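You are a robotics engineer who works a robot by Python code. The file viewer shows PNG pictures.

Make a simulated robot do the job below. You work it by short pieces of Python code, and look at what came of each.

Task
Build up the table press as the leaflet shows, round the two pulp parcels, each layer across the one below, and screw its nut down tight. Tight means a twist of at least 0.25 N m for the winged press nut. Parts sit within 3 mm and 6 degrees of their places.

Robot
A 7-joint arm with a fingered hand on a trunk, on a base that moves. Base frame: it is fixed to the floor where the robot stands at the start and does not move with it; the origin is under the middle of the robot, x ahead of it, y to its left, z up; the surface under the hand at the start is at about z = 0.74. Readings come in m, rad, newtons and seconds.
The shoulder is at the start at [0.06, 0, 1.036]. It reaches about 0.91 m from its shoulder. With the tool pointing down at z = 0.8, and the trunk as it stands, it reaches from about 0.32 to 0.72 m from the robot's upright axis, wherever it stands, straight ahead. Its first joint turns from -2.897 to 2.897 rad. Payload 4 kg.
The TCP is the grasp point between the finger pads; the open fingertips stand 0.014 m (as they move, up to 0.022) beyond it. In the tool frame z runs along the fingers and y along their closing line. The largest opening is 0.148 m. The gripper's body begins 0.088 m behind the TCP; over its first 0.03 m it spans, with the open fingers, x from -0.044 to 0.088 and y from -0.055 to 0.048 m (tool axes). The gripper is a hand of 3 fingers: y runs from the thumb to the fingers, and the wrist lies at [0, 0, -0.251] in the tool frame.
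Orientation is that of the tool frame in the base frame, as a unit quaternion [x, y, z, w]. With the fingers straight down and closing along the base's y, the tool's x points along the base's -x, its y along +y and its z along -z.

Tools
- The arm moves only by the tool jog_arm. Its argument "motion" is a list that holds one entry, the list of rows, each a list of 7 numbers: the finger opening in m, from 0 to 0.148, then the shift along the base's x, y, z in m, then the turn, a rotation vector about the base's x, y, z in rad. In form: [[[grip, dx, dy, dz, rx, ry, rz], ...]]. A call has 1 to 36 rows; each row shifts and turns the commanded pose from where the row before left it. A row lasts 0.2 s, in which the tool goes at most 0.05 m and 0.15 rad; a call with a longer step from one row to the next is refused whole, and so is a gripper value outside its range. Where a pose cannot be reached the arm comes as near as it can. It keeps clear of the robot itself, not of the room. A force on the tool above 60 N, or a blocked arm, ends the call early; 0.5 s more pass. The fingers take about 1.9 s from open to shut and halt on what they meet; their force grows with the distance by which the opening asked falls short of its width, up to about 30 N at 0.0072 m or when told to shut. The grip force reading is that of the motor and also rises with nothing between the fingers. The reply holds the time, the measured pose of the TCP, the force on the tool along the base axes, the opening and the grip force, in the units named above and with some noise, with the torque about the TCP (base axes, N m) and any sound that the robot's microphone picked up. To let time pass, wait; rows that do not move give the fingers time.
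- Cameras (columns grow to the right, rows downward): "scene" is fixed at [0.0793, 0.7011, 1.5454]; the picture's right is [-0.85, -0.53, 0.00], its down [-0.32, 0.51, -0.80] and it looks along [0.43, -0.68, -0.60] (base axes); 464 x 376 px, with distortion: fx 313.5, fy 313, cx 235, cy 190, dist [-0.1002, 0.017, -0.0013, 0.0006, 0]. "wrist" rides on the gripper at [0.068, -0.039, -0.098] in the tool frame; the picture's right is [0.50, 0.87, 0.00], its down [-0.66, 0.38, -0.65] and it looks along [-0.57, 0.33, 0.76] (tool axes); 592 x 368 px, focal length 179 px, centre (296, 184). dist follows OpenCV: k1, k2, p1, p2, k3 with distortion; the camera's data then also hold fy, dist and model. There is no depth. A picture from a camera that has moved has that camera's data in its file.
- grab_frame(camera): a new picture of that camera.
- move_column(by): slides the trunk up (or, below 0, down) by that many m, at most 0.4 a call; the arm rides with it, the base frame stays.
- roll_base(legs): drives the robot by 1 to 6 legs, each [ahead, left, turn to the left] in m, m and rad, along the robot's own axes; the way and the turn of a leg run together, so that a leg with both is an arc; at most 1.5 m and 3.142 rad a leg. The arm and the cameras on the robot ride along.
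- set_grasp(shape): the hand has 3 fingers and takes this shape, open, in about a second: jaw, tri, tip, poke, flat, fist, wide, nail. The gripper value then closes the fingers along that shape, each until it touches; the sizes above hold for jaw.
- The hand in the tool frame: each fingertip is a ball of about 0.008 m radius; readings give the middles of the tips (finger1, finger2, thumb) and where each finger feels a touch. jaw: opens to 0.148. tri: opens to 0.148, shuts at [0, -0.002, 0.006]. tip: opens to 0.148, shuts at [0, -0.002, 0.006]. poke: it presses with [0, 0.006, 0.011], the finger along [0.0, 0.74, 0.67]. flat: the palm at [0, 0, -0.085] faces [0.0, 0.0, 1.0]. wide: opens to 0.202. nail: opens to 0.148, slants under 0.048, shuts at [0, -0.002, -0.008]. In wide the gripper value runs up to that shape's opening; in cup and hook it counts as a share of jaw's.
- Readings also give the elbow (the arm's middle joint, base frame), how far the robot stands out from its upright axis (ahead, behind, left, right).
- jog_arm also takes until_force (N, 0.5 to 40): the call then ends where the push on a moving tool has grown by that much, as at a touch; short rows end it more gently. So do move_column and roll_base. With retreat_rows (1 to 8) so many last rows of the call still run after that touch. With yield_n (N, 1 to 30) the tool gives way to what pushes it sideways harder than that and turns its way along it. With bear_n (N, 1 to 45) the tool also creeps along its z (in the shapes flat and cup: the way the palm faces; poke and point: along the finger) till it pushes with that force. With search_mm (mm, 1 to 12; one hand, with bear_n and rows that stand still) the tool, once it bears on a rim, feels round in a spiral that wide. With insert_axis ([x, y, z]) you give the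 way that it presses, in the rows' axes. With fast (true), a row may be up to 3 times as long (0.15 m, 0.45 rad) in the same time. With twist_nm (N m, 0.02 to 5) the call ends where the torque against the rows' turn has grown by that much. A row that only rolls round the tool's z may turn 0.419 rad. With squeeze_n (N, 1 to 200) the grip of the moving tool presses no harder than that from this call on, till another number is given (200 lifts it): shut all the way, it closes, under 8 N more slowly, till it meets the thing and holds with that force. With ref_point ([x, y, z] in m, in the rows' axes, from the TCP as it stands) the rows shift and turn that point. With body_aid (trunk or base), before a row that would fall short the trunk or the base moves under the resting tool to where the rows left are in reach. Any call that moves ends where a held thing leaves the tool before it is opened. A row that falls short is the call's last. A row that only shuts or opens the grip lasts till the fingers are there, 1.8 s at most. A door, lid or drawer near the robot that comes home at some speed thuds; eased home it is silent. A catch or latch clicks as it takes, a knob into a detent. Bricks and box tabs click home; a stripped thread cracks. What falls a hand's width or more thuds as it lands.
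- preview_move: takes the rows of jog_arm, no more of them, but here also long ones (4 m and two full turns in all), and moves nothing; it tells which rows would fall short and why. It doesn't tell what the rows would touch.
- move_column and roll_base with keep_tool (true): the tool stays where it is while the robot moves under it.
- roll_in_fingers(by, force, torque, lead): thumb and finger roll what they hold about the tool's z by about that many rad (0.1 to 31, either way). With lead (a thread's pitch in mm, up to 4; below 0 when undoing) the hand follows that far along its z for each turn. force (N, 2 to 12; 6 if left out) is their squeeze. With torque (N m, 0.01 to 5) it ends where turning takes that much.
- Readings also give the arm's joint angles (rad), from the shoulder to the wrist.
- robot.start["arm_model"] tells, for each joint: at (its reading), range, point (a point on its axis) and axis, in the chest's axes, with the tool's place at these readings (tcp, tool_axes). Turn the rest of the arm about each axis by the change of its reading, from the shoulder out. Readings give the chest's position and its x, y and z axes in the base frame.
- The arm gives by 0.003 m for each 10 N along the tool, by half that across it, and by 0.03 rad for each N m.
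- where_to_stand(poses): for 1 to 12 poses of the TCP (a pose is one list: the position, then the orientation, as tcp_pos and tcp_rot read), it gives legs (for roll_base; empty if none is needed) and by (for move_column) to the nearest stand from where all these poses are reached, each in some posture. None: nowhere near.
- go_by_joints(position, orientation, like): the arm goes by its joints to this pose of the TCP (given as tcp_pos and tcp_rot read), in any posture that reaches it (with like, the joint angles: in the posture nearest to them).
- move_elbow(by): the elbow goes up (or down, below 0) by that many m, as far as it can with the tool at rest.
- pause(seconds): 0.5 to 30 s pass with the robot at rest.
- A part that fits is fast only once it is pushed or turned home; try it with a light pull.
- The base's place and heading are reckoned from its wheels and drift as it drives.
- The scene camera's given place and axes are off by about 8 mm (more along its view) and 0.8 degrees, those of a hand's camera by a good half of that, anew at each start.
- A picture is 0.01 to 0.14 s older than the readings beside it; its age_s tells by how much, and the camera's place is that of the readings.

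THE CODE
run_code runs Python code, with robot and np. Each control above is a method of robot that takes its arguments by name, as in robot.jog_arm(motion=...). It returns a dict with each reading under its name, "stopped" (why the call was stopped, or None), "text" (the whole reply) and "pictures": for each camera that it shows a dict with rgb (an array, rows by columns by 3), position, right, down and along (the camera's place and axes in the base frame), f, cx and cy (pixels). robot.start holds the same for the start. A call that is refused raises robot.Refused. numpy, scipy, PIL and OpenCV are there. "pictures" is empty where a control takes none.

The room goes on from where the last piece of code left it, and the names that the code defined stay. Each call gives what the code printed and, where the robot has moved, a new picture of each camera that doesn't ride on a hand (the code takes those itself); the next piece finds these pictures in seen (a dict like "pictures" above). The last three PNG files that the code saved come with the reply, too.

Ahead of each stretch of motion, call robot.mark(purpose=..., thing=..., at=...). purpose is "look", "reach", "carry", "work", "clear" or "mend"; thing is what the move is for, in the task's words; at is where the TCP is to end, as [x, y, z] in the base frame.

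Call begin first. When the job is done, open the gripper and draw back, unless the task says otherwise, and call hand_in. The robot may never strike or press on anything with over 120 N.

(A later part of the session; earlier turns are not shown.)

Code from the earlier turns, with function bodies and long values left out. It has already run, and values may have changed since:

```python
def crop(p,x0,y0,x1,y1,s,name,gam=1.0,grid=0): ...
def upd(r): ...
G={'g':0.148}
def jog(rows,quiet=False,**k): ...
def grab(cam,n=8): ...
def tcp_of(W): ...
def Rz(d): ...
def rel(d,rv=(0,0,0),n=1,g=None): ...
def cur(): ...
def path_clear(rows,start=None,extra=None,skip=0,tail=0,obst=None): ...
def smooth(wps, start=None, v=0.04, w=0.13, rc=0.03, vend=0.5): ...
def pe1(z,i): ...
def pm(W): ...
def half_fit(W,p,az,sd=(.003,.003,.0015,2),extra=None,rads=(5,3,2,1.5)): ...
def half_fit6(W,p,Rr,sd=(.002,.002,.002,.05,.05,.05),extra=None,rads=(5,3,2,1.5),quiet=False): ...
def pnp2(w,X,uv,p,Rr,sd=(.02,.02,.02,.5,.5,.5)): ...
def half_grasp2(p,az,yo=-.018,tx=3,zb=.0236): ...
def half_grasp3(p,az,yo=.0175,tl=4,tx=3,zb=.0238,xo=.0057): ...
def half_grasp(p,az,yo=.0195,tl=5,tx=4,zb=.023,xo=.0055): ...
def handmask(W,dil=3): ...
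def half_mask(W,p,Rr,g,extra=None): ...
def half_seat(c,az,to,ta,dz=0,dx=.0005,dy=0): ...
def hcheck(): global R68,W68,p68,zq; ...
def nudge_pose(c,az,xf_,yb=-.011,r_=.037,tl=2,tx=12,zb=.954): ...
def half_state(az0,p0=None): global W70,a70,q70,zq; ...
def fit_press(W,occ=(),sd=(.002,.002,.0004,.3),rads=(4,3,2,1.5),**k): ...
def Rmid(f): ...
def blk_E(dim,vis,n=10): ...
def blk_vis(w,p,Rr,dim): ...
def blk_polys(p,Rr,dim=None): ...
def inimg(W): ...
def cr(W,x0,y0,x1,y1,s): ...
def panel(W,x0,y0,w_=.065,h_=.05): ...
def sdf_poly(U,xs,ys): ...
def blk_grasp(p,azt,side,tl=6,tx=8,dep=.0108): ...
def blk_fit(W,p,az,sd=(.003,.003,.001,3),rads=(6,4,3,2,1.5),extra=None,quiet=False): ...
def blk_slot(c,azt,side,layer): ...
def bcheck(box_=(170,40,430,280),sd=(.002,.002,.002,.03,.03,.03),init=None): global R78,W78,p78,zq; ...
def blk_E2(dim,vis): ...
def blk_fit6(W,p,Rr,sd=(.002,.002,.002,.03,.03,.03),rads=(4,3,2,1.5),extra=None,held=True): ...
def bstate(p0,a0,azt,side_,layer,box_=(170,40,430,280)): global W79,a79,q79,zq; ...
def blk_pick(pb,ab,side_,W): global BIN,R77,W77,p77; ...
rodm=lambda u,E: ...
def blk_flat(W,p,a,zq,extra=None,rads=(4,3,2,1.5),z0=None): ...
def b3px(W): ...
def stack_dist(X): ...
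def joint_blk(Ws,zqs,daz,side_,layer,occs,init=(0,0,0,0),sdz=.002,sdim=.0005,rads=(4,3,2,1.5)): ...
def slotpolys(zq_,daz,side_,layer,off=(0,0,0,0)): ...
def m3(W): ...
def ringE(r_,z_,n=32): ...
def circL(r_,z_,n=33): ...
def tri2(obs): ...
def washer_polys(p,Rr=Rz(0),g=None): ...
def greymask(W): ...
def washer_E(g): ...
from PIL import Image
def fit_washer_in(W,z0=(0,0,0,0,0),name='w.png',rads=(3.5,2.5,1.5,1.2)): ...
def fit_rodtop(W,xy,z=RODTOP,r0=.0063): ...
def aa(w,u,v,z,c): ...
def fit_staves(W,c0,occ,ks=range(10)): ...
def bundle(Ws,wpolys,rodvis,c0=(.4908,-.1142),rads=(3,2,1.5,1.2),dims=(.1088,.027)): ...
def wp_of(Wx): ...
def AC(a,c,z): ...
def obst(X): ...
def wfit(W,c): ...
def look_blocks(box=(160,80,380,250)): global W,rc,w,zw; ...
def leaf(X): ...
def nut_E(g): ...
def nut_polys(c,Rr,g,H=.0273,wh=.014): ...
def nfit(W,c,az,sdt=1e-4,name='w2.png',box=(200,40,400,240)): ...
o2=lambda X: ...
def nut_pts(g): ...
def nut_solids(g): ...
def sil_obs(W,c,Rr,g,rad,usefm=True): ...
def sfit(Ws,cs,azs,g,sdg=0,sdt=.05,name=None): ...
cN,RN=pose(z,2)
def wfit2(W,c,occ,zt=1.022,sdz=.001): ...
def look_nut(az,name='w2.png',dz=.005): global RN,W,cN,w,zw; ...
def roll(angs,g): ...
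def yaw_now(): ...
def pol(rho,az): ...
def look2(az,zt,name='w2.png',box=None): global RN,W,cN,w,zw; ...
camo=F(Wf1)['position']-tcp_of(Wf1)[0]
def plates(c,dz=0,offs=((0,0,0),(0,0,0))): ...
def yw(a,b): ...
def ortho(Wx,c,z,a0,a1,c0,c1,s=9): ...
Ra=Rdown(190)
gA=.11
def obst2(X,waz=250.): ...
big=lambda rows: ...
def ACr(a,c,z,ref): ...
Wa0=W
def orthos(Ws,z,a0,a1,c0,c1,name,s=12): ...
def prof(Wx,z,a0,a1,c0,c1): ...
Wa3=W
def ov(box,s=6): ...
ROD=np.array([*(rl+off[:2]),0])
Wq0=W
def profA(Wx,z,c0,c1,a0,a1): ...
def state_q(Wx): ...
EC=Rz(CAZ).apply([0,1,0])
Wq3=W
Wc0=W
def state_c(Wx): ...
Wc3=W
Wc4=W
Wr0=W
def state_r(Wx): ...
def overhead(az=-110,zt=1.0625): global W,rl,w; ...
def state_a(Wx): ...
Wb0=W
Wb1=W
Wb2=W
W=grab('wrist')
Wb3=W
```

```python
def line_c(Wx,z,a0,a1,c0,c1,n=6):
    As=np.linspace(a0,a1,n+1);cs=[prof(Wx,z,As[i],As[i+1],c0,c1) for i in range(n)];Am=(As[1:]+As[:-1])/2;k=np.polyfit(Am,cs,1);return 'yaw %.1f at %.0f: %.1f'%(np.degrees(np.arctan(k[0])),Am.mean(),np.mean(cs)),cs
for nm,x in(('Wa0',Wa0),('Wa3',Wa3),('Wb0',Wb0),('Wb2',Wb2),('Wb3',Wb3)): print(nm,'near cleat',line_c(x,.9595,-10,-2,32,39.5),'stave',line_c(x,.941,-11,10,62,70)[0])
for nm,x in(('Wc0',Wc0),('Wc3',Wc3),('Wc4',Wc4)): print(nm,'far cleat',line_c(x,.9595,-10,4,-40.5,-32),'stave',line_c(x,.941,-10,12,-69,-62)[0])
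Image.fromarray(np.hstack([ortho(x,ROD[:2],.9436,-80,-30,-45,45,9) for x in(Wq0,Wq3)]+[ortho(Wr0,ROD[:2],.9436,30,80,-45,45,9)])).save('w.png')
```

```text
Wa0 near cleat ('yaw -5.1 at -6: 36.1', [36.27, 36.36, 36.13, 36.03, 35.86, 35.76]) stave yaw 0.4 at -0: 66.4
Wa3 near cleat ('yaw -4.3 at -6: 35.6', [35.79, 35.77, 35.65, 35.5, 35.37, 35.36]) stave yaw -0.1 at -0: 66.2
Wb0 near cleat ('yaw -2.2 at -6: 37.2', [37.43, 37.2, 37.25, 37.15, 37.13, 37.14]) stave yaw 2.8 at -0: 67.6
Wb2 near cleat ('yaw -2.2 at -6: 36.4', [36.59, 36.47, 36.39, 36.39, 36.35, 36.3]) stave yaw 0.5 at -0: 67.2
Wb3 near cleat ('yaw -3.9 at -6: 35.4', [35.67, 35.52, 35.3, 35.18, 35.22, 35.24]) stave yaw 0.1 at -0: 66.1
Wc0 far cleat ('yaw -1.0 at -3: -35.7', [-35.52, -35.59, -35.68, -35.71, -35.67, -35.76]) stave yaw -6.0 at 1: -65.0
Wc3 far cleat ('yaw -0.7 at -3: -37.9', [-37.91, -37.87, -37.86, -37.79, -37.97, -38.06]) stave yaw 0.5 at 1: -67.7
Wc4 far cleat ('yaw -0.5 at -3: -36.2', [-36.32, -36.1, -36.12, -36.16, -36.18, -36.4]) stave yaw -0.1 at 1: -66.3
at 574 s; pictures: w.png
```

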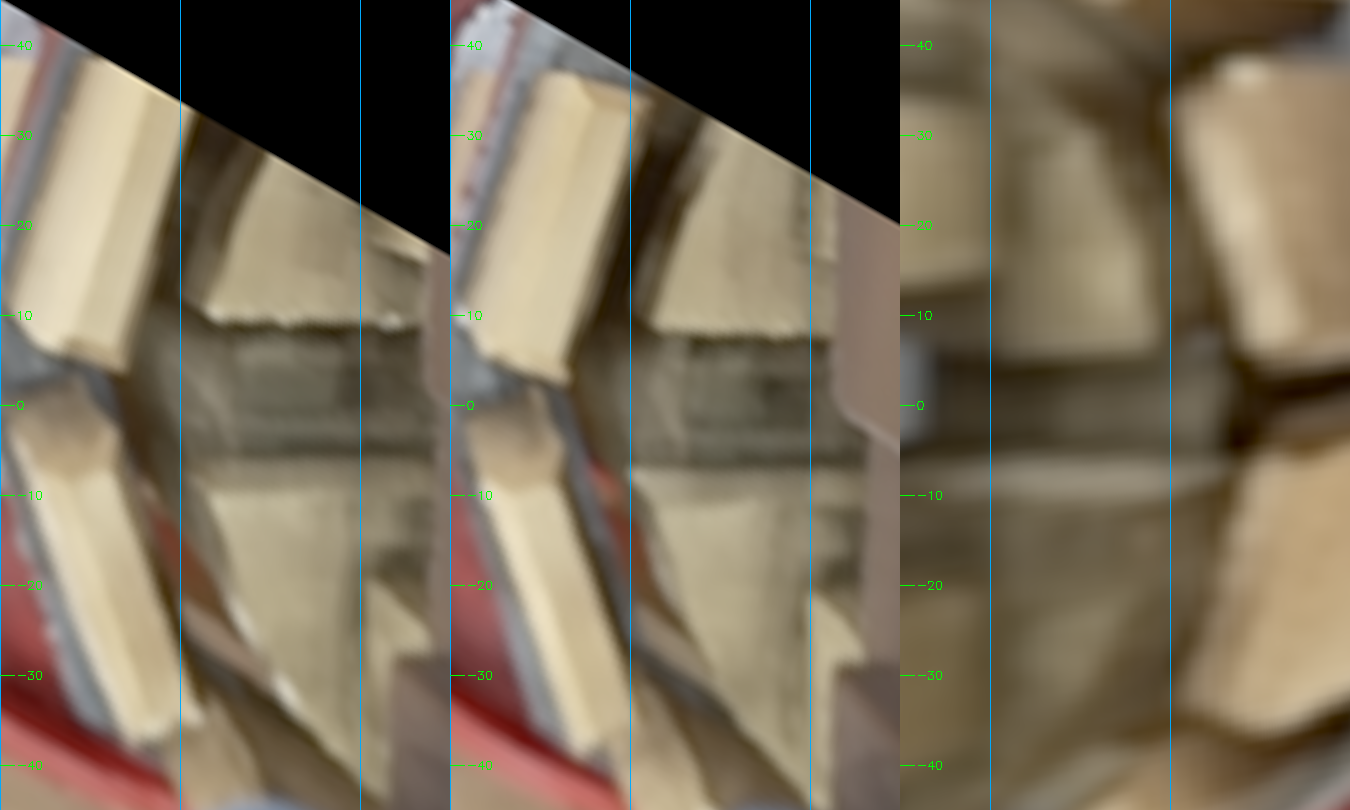

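```python
P0,R0=cur()
robot.mark(purpose="reach",thing="winged press nut",at=[float(ROD[0]),float(ROD[1]),1.057])
rows=smooth([(P0+.008*EC+[0,0,.004],R0,gA),(P0+.008*EC+[0,0,.06],Ra,gA),(AC(-.024,.11,1.095),Ra,.10),(AC(-.022,.042,1.112),Ra,.09)],v=.035)
print(len(rows),path_clear(rows,obst=obst2).round(3))
r=jog(rows);z=overhead();Wl6=W
```

```text
8 [0.001 0.005 0.011 0.022 0.025 0.029 0.034 0.037 0.035 0.036 0.03  0.027 0.028 0.03  0.032 0.034]
t 576.0 P [ 0.4416 -0.1214  1.113 ] F [0.1, -0.5, -0.2] M [-0.06, 0.01, -0.01] gap 0.0885 gf 0.0 stop None
    joints allow a turn about the tool's z of: [2.269, -3.665]
top [ 0.4885 -0.1149  1.063 ] in tool [0.0472 0.0011 0.0514] bottom in tool [0.0472 0.0012 0.0802] az -109.4 tilt [-0.  0.] +- [0.01 0.01] n 137
top [ 0.4885 -0.1149  1.063 ] in tool [0.0472 0.0011 0.0514] bottom in tool [0.0472 0.0012 0.0802] az -109.4 tilt [-0.  0.] +- [0.01 0.01] n 137
camera [0.0393 0.0077 1.2086]
at 576 s; pictures: scene, w3.png
```

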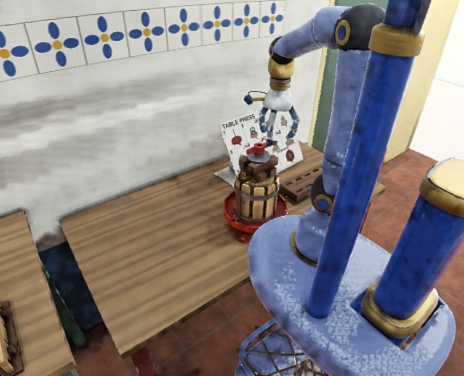

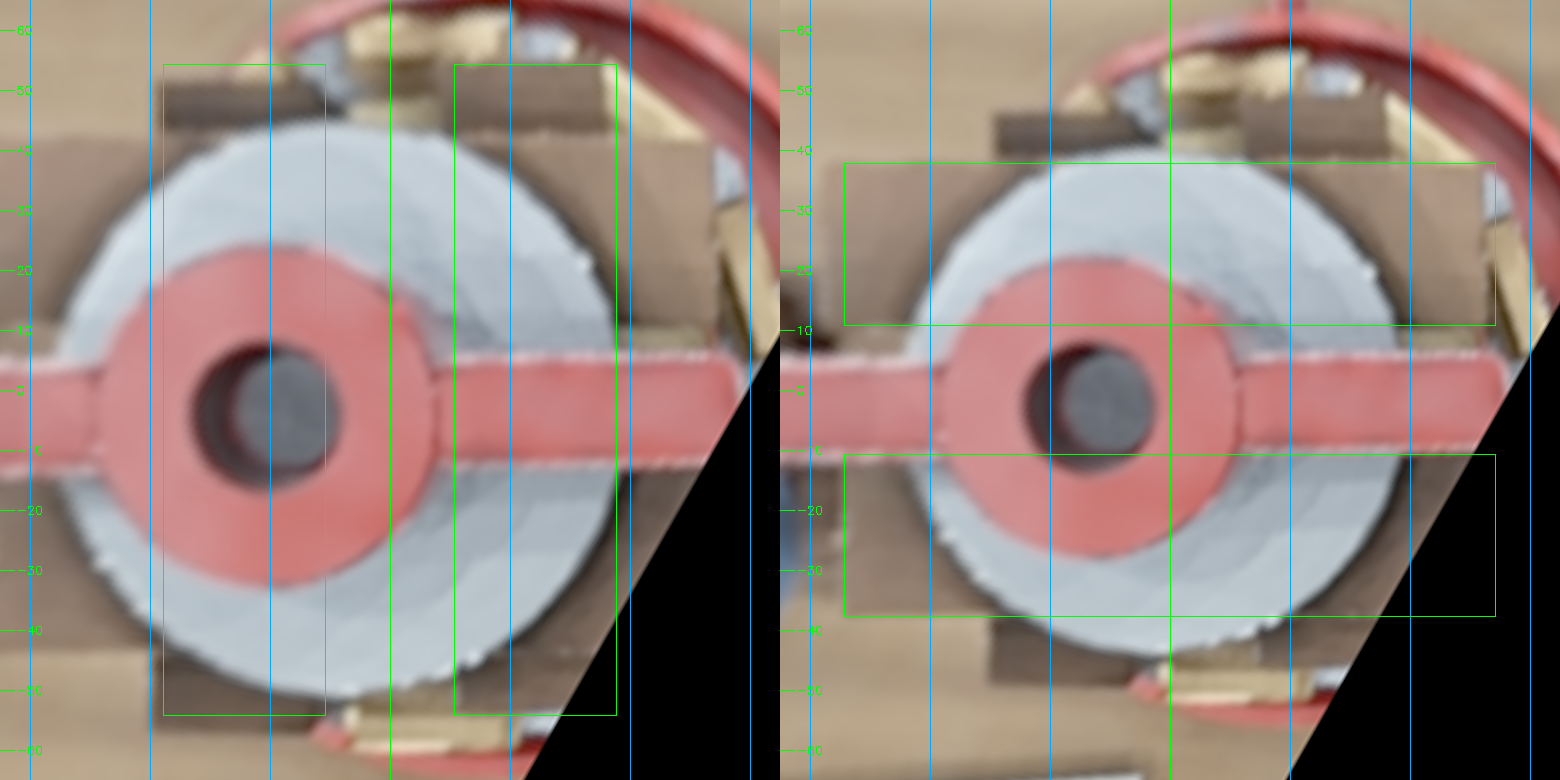

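```python
P_,R_=tcp_of(Wl6);P0,R0=cur();dN=z[:3]-P_;print(dN,yaw_now())
rows=smooth([(P0+[dN[0]*.85,dN[1]*.85,-.016],Ra,.07),(P0+[dN[0],dN[1],dN[2]+.02],Ra,.058)],v=.02,vend=.4)
r=jog(rows,quiet=True)
az=look2(-109.4,1.062);P_,R_=tcp_of(W);d=cN+[0,0,-.0048]-P_;print(d,yaw_now())
```

```text
[ 0.0468  0.0072 -0.0512] -170.01541945326017
top [ 0.4877 -0.1148  1.0609] in tool [-0.0015  0.0002  0.0196] bottom in tool [-0.0014  0.0003  0.0485] az -109.5 tilt [ 0.14 -0.34] +- [0.31 0.34] n 108
top [ 0.4877 -0.1148  1.0609] in tool [-0.0015  0.0002  0.0196] bottom in tool [-0.0014  0.0003  0.0485] az -109.5 tilt [ 0.14 -0.39] +- [0.31 0.35] n 107
fit [ 0.4893 -0.1155  1.0212] 
  sd [0.0001 0.0002 0.0005] n [37] med 0.15
gap to washer 0.0 tcp-nut [0.0014 0.0003 0.0197]
[-0.0014 -0.0003 -0.0245] -170.12930123765284
at 578 s; pictures: scene, w2.png
```

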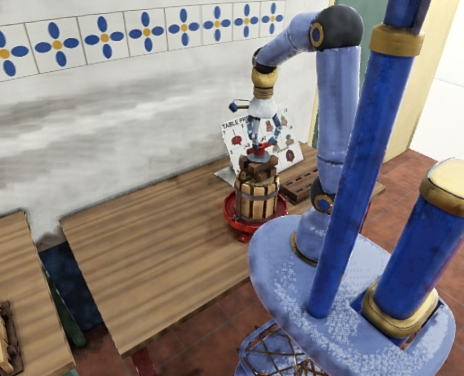

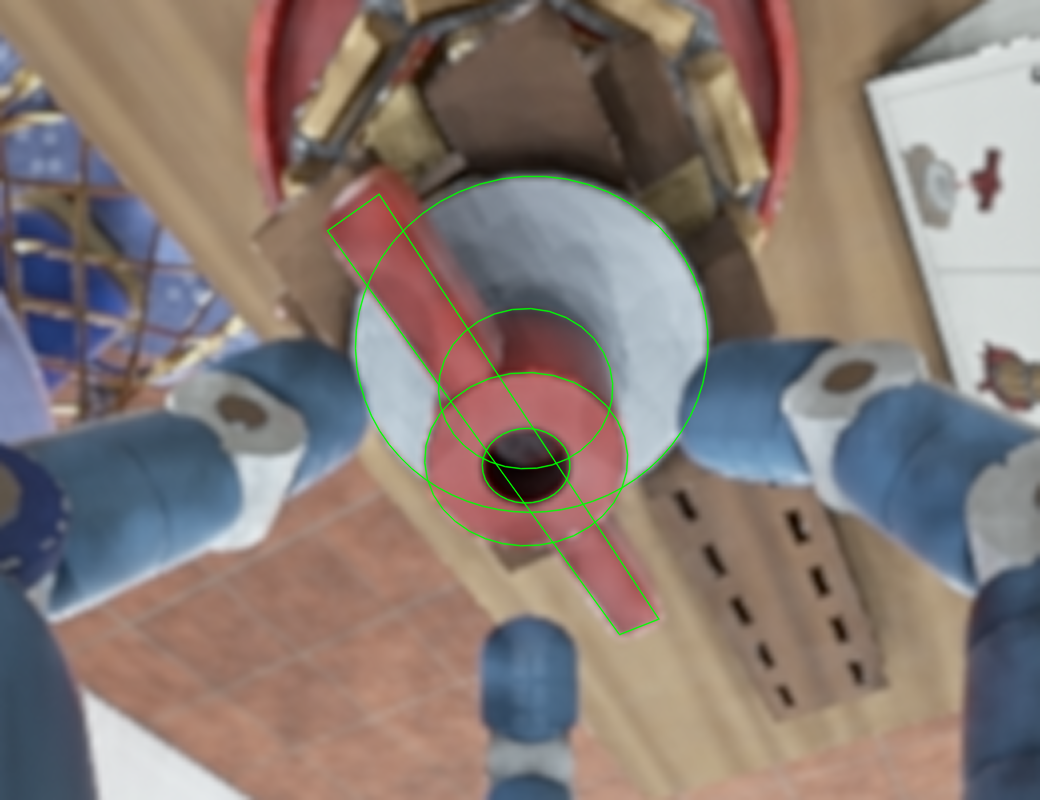

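```python
r=jog(rel([-.0008,-.0002,-.016],g=.056)+rel([0,0,-.008],g=.056),quiet=True)
if not r['stopped']:
    r=jog(rel([0,0,0],n=3,g=0),squeeze_n=25)
    robot.mark(purpose="work",thing="winged press nut",at=[float(ROD[0]),float(ROD[1]),1.056])
    r=jog(roll(-np.r_[.1,.2,.2,.2,.15,.1,[.05]*22],0),twist_nm=.42);print(yaw_now(),r['joint angles'],r['fingertips'])
az=look2(yaw_now()+67,1.061);Wt2=W
```

```text
t 581.4 P [ 0.4884 -0.115   1.0548] F [-1.5, -0.7, -0.1] M [0.0, -0.01, -0.02] gap 0.031 gf 23.6 stop None
    mean force: [-0.28, 0.22, -0.01]
    touch: [[0.017, 0.0093, 0.0054], [-0.0151, 0.0079, 0.0064], [-0.0004, -0.0194, 0.0057]]
    joints allow a turn about the tool's z of: [3.316, -3.665]
t 586.5 P [ 0.4866 -0.1127  1.0536] F [-0.8, -0.4, -0.1] M [0.02, -0.03, 0.3] gap 0.0306 gf 25.3 stop stopped in row 17: the torque grew by the amount asked; the commanded pose is now the measured one
    touch: [[0.0181, 0.0088, 0.0065], [-0.0142, 0.0079, 0.0051], [0.001, -0.0188, 0.006]]
    joints allow a turn about the tool's z of: [1.92, -5.236]
    stopped in row 17: the torque grew by the amount asked; the commanded pose is now the measured one
-251.19502633488102 [-0.382, 0.166, -0.682, 2.025, 0.122, 0.995, 2.107] [[0.0216, 0.0115, 0.0062], [-0.0176, 0.0109, 0.0054], [0.0001, -0.0233, 0.0057]]
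top [ 0.4891 -0.1138  1.0621] in tool [ 0.001  -0.0007 -0.007 ] bottom in tool [ 0.0012 -0.0007  0.0218] az -185.0 tilt [-0.49 -0.04] +- [0.34 0.4 ] n 82
top [ 0.4891 -0.1138  1.0621] in tool [ 0.001  -0.0007 -0.0071] bottom in tool [ 0.0012 -0.0007  0.0218] az -185.0 tilt [-0.49 -0.04] +- [0.34 0.4 ] n 82
fit [ 0.4902 -0.1151  1.0219] 
  sd [0.0004 0.0001 0.001 ] n [26] med 0.3
gap to washer 0.0005 tcp-nut [-0.001   0.0007 -0.0071]
at 586 s; pictures: scene, w2.png
```

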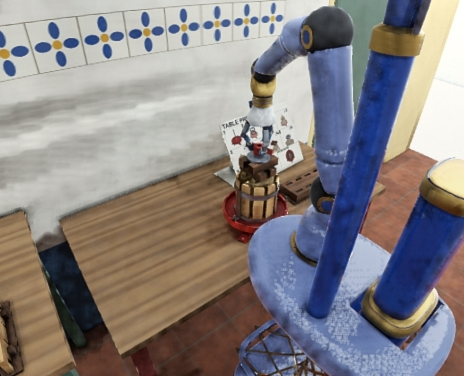

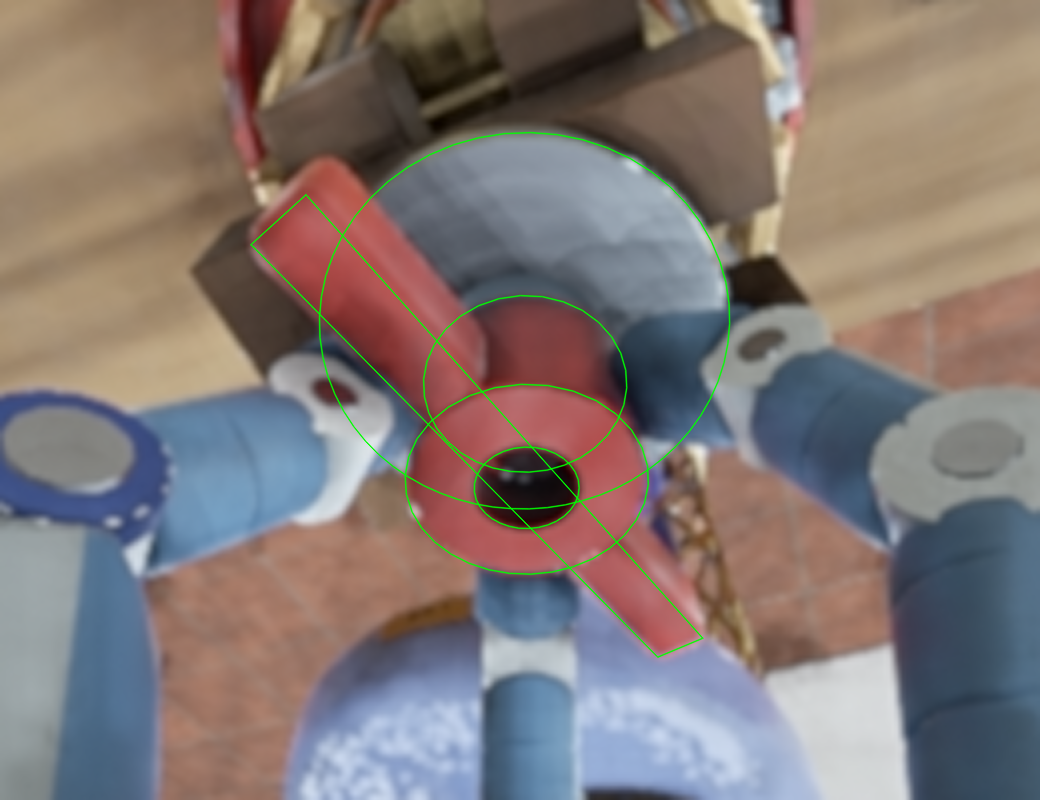

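```python
az_prev=az
r=jog(roll([-.025]*8,0),twist_nm=.15)
r=upd(robot.pause(seconds=.5));print(r['moment'],r['force'])
az=look2(yaw_now()+67,1.061);print('turned',az_prev-az)
```

```text
t 587.7 P [ 0.4864 -0.1125  1.0533] F [-0.2, -0.8, 1.1] M [-0.06, -0.02, 0.38] gap 0.0313 gf 25.0 stop stopped in row 4: the torque grew by the amount asked; the commanded pose is now the measured one
    touch: [[0.0175, 0.0083, 0.0062], [-0.0139, 0.0079, 0.005], [0.001, -0.0197, 0.005]]
    joints allow a turn about the tool's z of: [0.873, -5.236]
    stopped in row 4: the torque grew by the amount asked; the commanded pose is now the measured one
[0.01, -0.04, 0.39] [-0.2, -0.9, 0.7]
top [ 0.4901 -0.1132  1.0628] in tool [ 0.0016 -0.0013 -0.0077] bottom in tool [ 0.0017 -0.0013  0.0211] az -186.2 tilt [-0.47  0.05] +- [0.38 0.39] n 79
top [ 0.4901 -0.1132  1.0628] in tool [ 0.0016 -0.0014 -0.0078] bottom in tool [ 0.0017 -0.0013  0.0211] az -186.2 tilt [-0.47  0.07] +- [0.38 0.39] n 79
fit [ 0.4917 -0.1142  1.0245] 
  sd [0.0003 0.0001 0.0013] n [27] med 0.28
gap to washer -0.0014 tcp-nut [-0.0017  0.0011 -0.0078]
turned 1.1752036822598484
at 588 s; pictures: scene, w2.png
```

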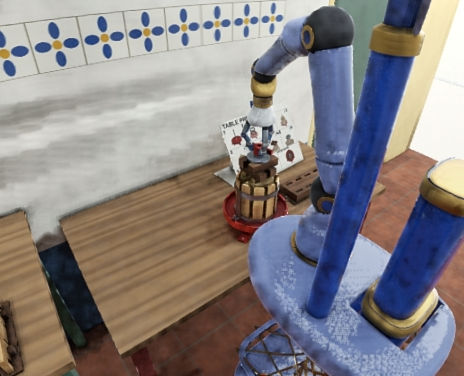

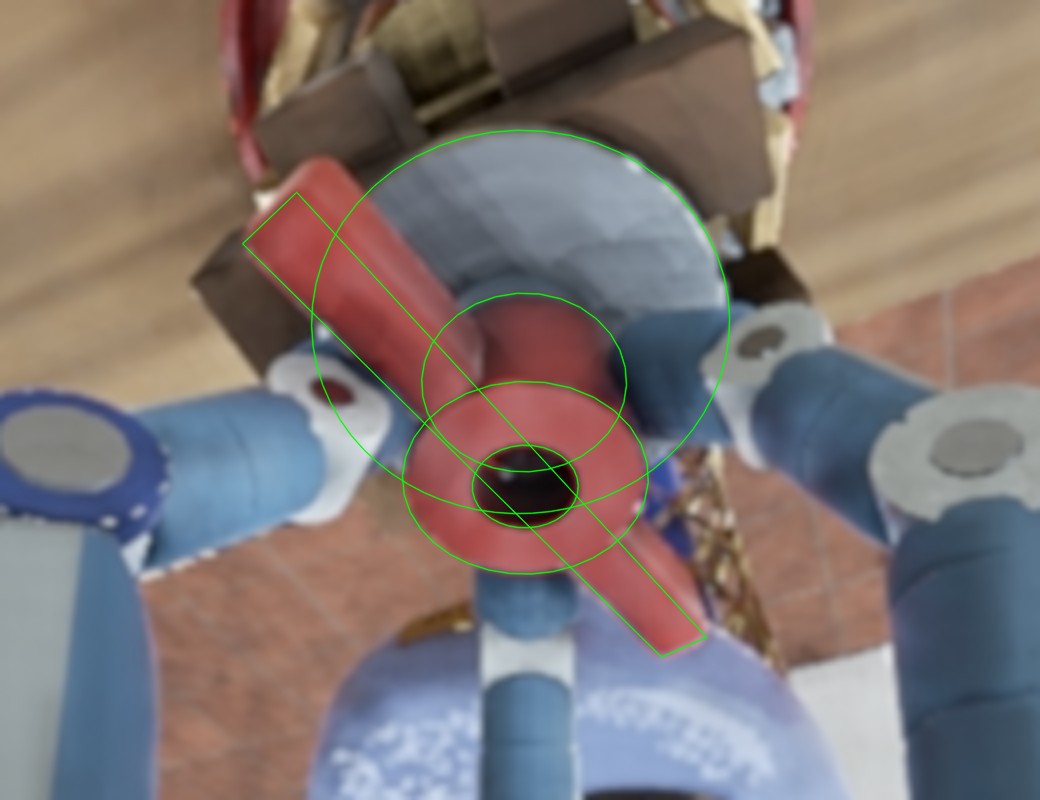

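```python
az_t=az
tg=AC(0,-.044,1.15)-camo*[1,1,0];print(tg)
robot.mark(purpose="clear",thing="winged press nut",at=list(map(float,tg)))
r=jog(rel([0,0,0],g=0),squeeze_n=4,quiet=True)
P0,R0=cur();R1=Rz(7)*R0
rows=rel([.0005,-.0005,0],[0,0,.07],g=.045)+rel([0,0,.004],[0,0,.052],g=.06)
P1=P0+[.0005,-.0005,.004];G['g']=.06
rows+=smooth([(P1+[0,0,.035],R1,.08),(tg,R1,.12)],start=(P1,R1),v=.028)
r=jog(rows)
z=overhead(az_t,1.061);Wf3=W;print('nut change',z[3]-az_t)
crop(W,200,0,400,170,6,'w.png',gam=.7)
```

```text
[ 0.4721 -0.0882  1.15  ]
t 591.6 P [ 0.4703 -0.0877  1.1483] F [0.2, -0.4, -0.7] M [-0.01, -0.01, 0.01] gap 0.1192 gf 0.1 stop None
    joints allow a turn about the tool's z of: [0.698, -5.236]
top [ 0.4892 -0.1135  1.0604] in tool [ 0.0299 -0.0066  0.0885] bottom in tool [ 0.0298 -0.0066  0.1173] az -186.2 tilt [0. 0.] +- [0.01 0.01] n 135
top [ 0.4892 -0.1135  1.0603] in tool [ 0.0299 -0.0066  0.0885] bottom in tool [ 0.0298 -0.0066  0.1174] az -186.2 tilt [0. 0.] +- [0.01 0.01] n 135
camera [-0.0012 -0.0432  1.243 ]
nut change 0.02470509824334499
at 592 s; pictures: scene, w3.png, w.png
```

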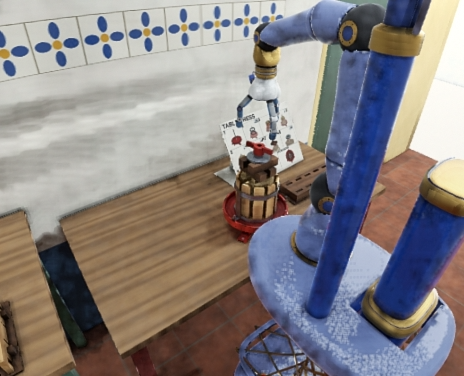

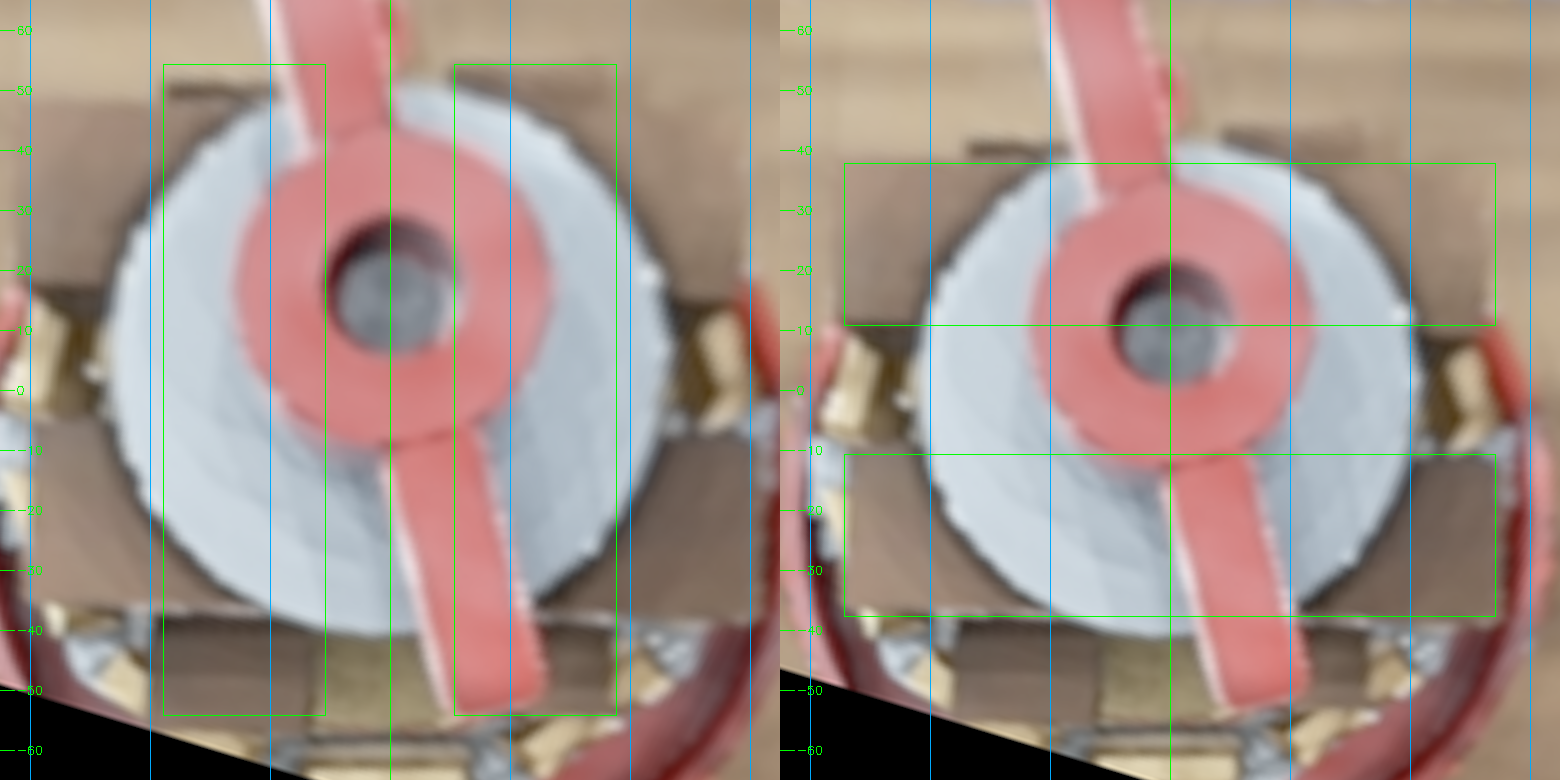

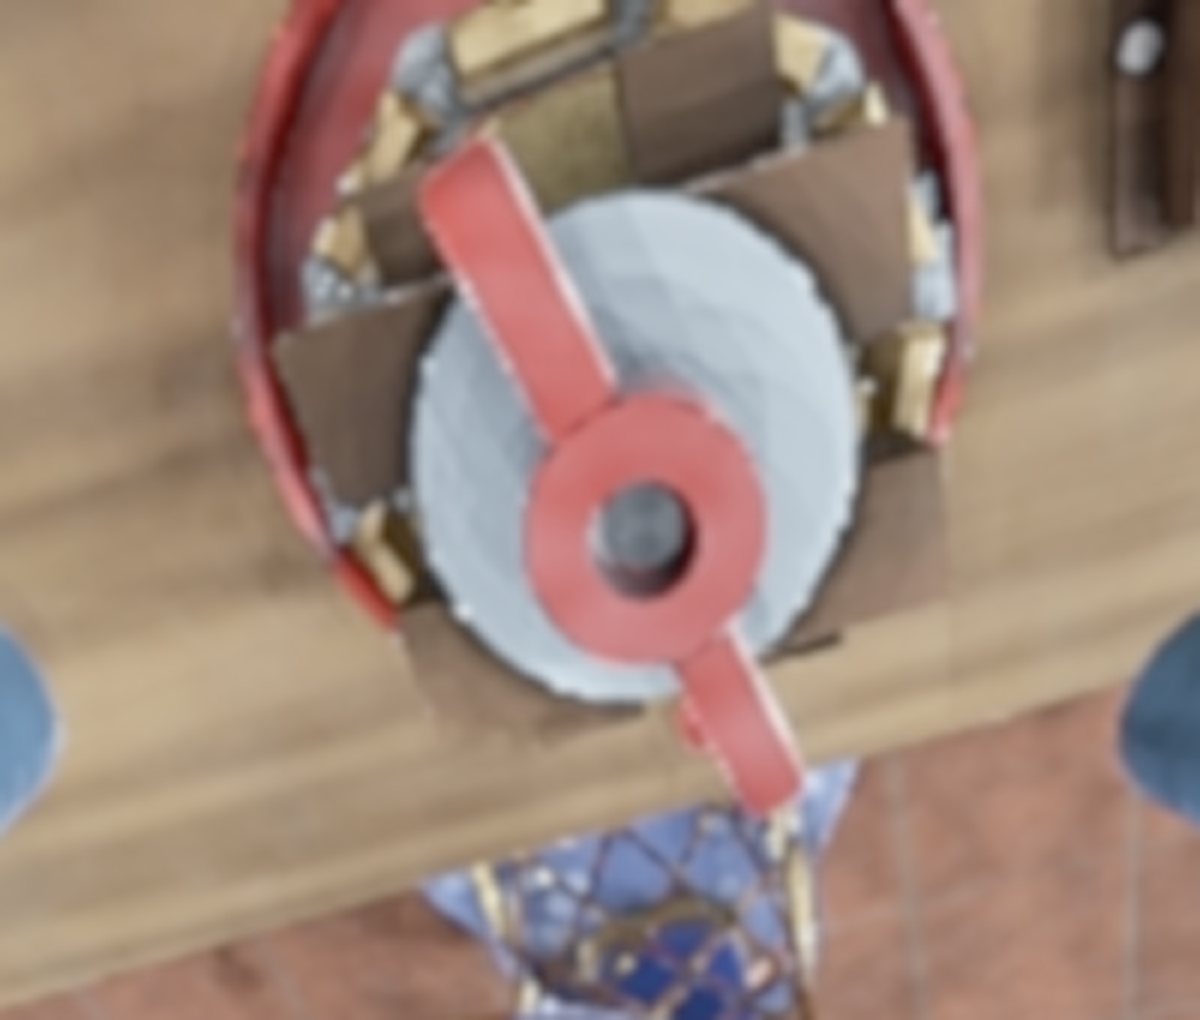

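```python
tg=np.array([.43,.04,1.17]);P0,R0=cur()
robot.mark(purpose="clear",thing="table press",at=list(map(float,tg)))
r=jog(smooth([(tg,R0,.13)],v=.04))
S=grab('scene',16);W=grab('wrist')
crop(S,0,0,464,376,2,'s.png');crop(S,205,105,335,250,7,'s2.png',gam=.8);crop(W,0,0,592,368,2,'w.png')
```

```text
t 593.2 P [0.4316 0.0406 1.1717] F [-0.8, 0.2, 0.6] M [0.02, -0.01, 0.01] gap 0.1286 gf 0.0 stop None
    joints allow a turn about the tool's z of: [0.349, -6.283]
at 593 s; pictures: scene, s.png, s2.png, w.png
```

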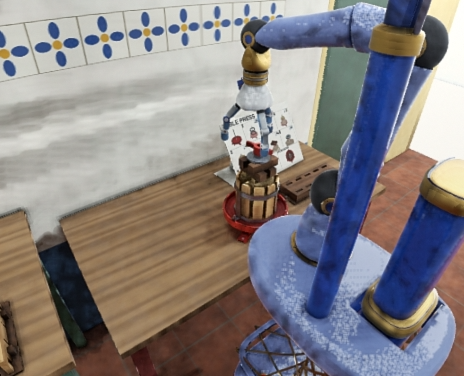

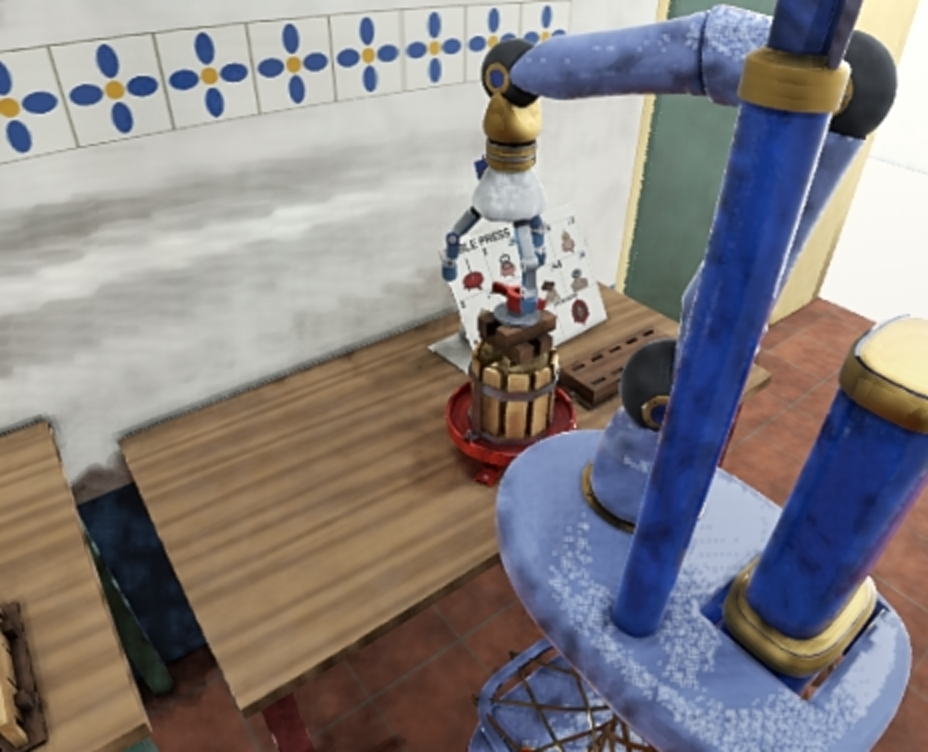

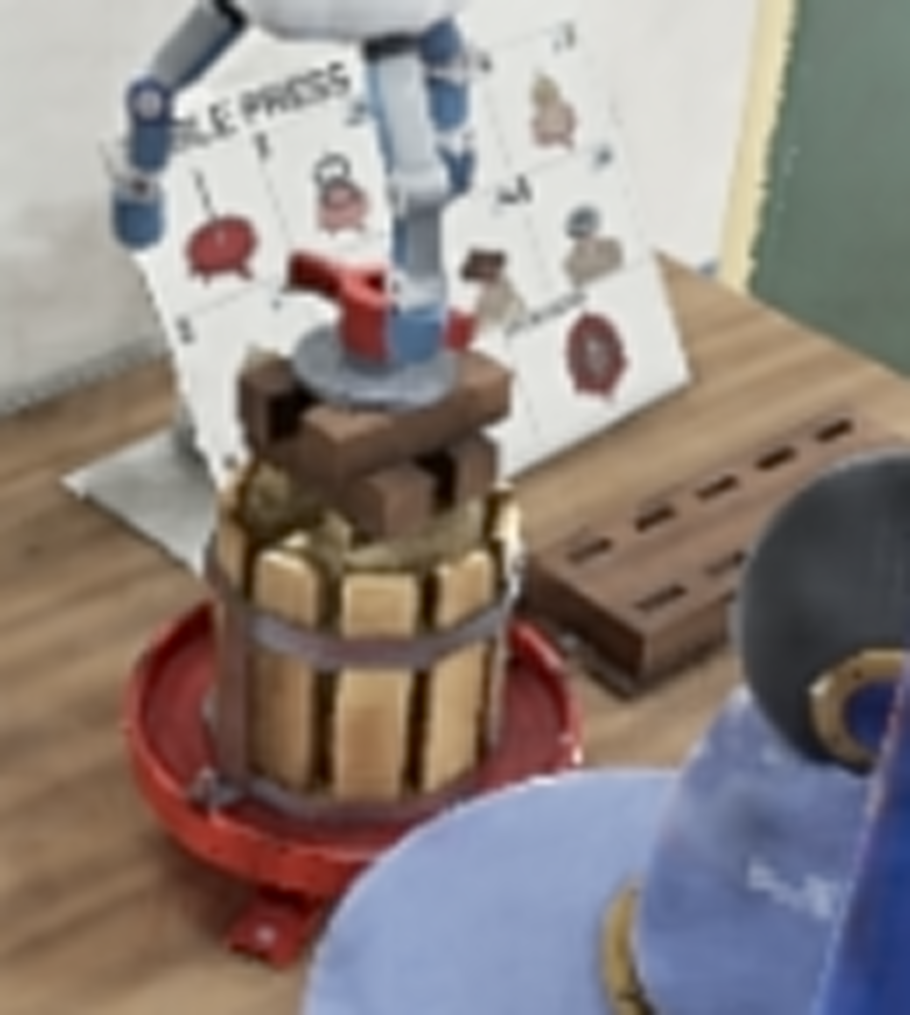

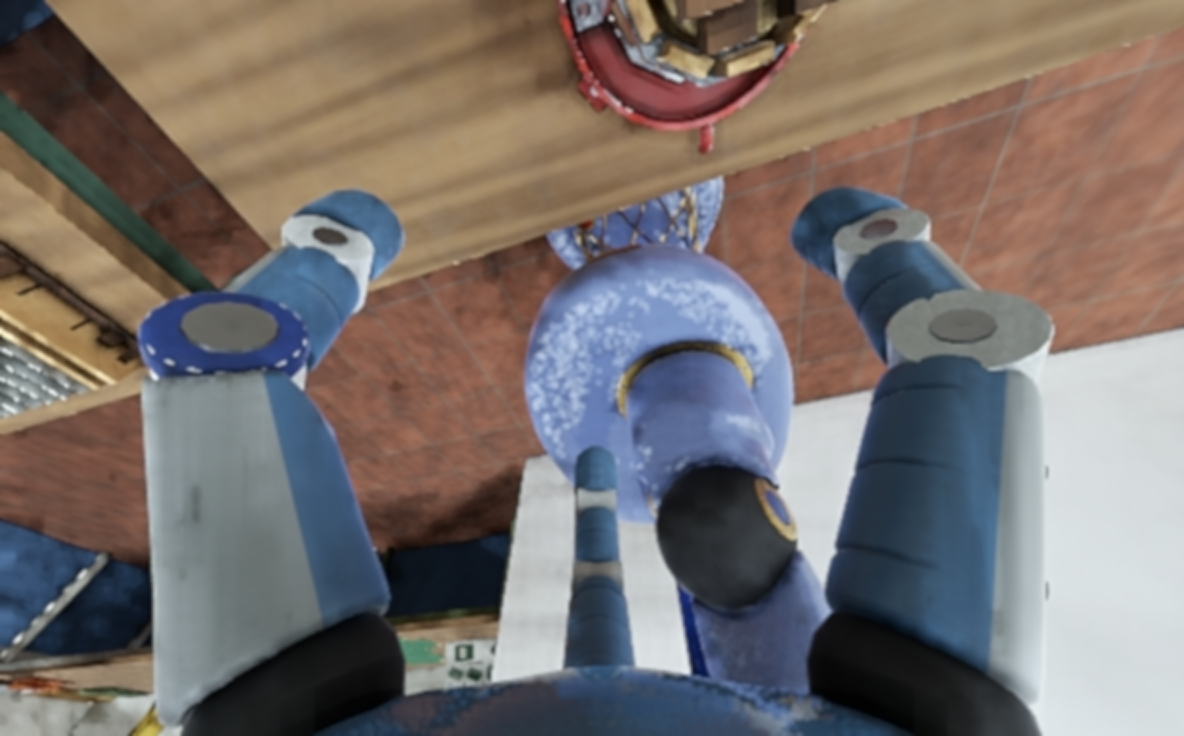

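Request:
hand_in()

```text
Handed in.
```

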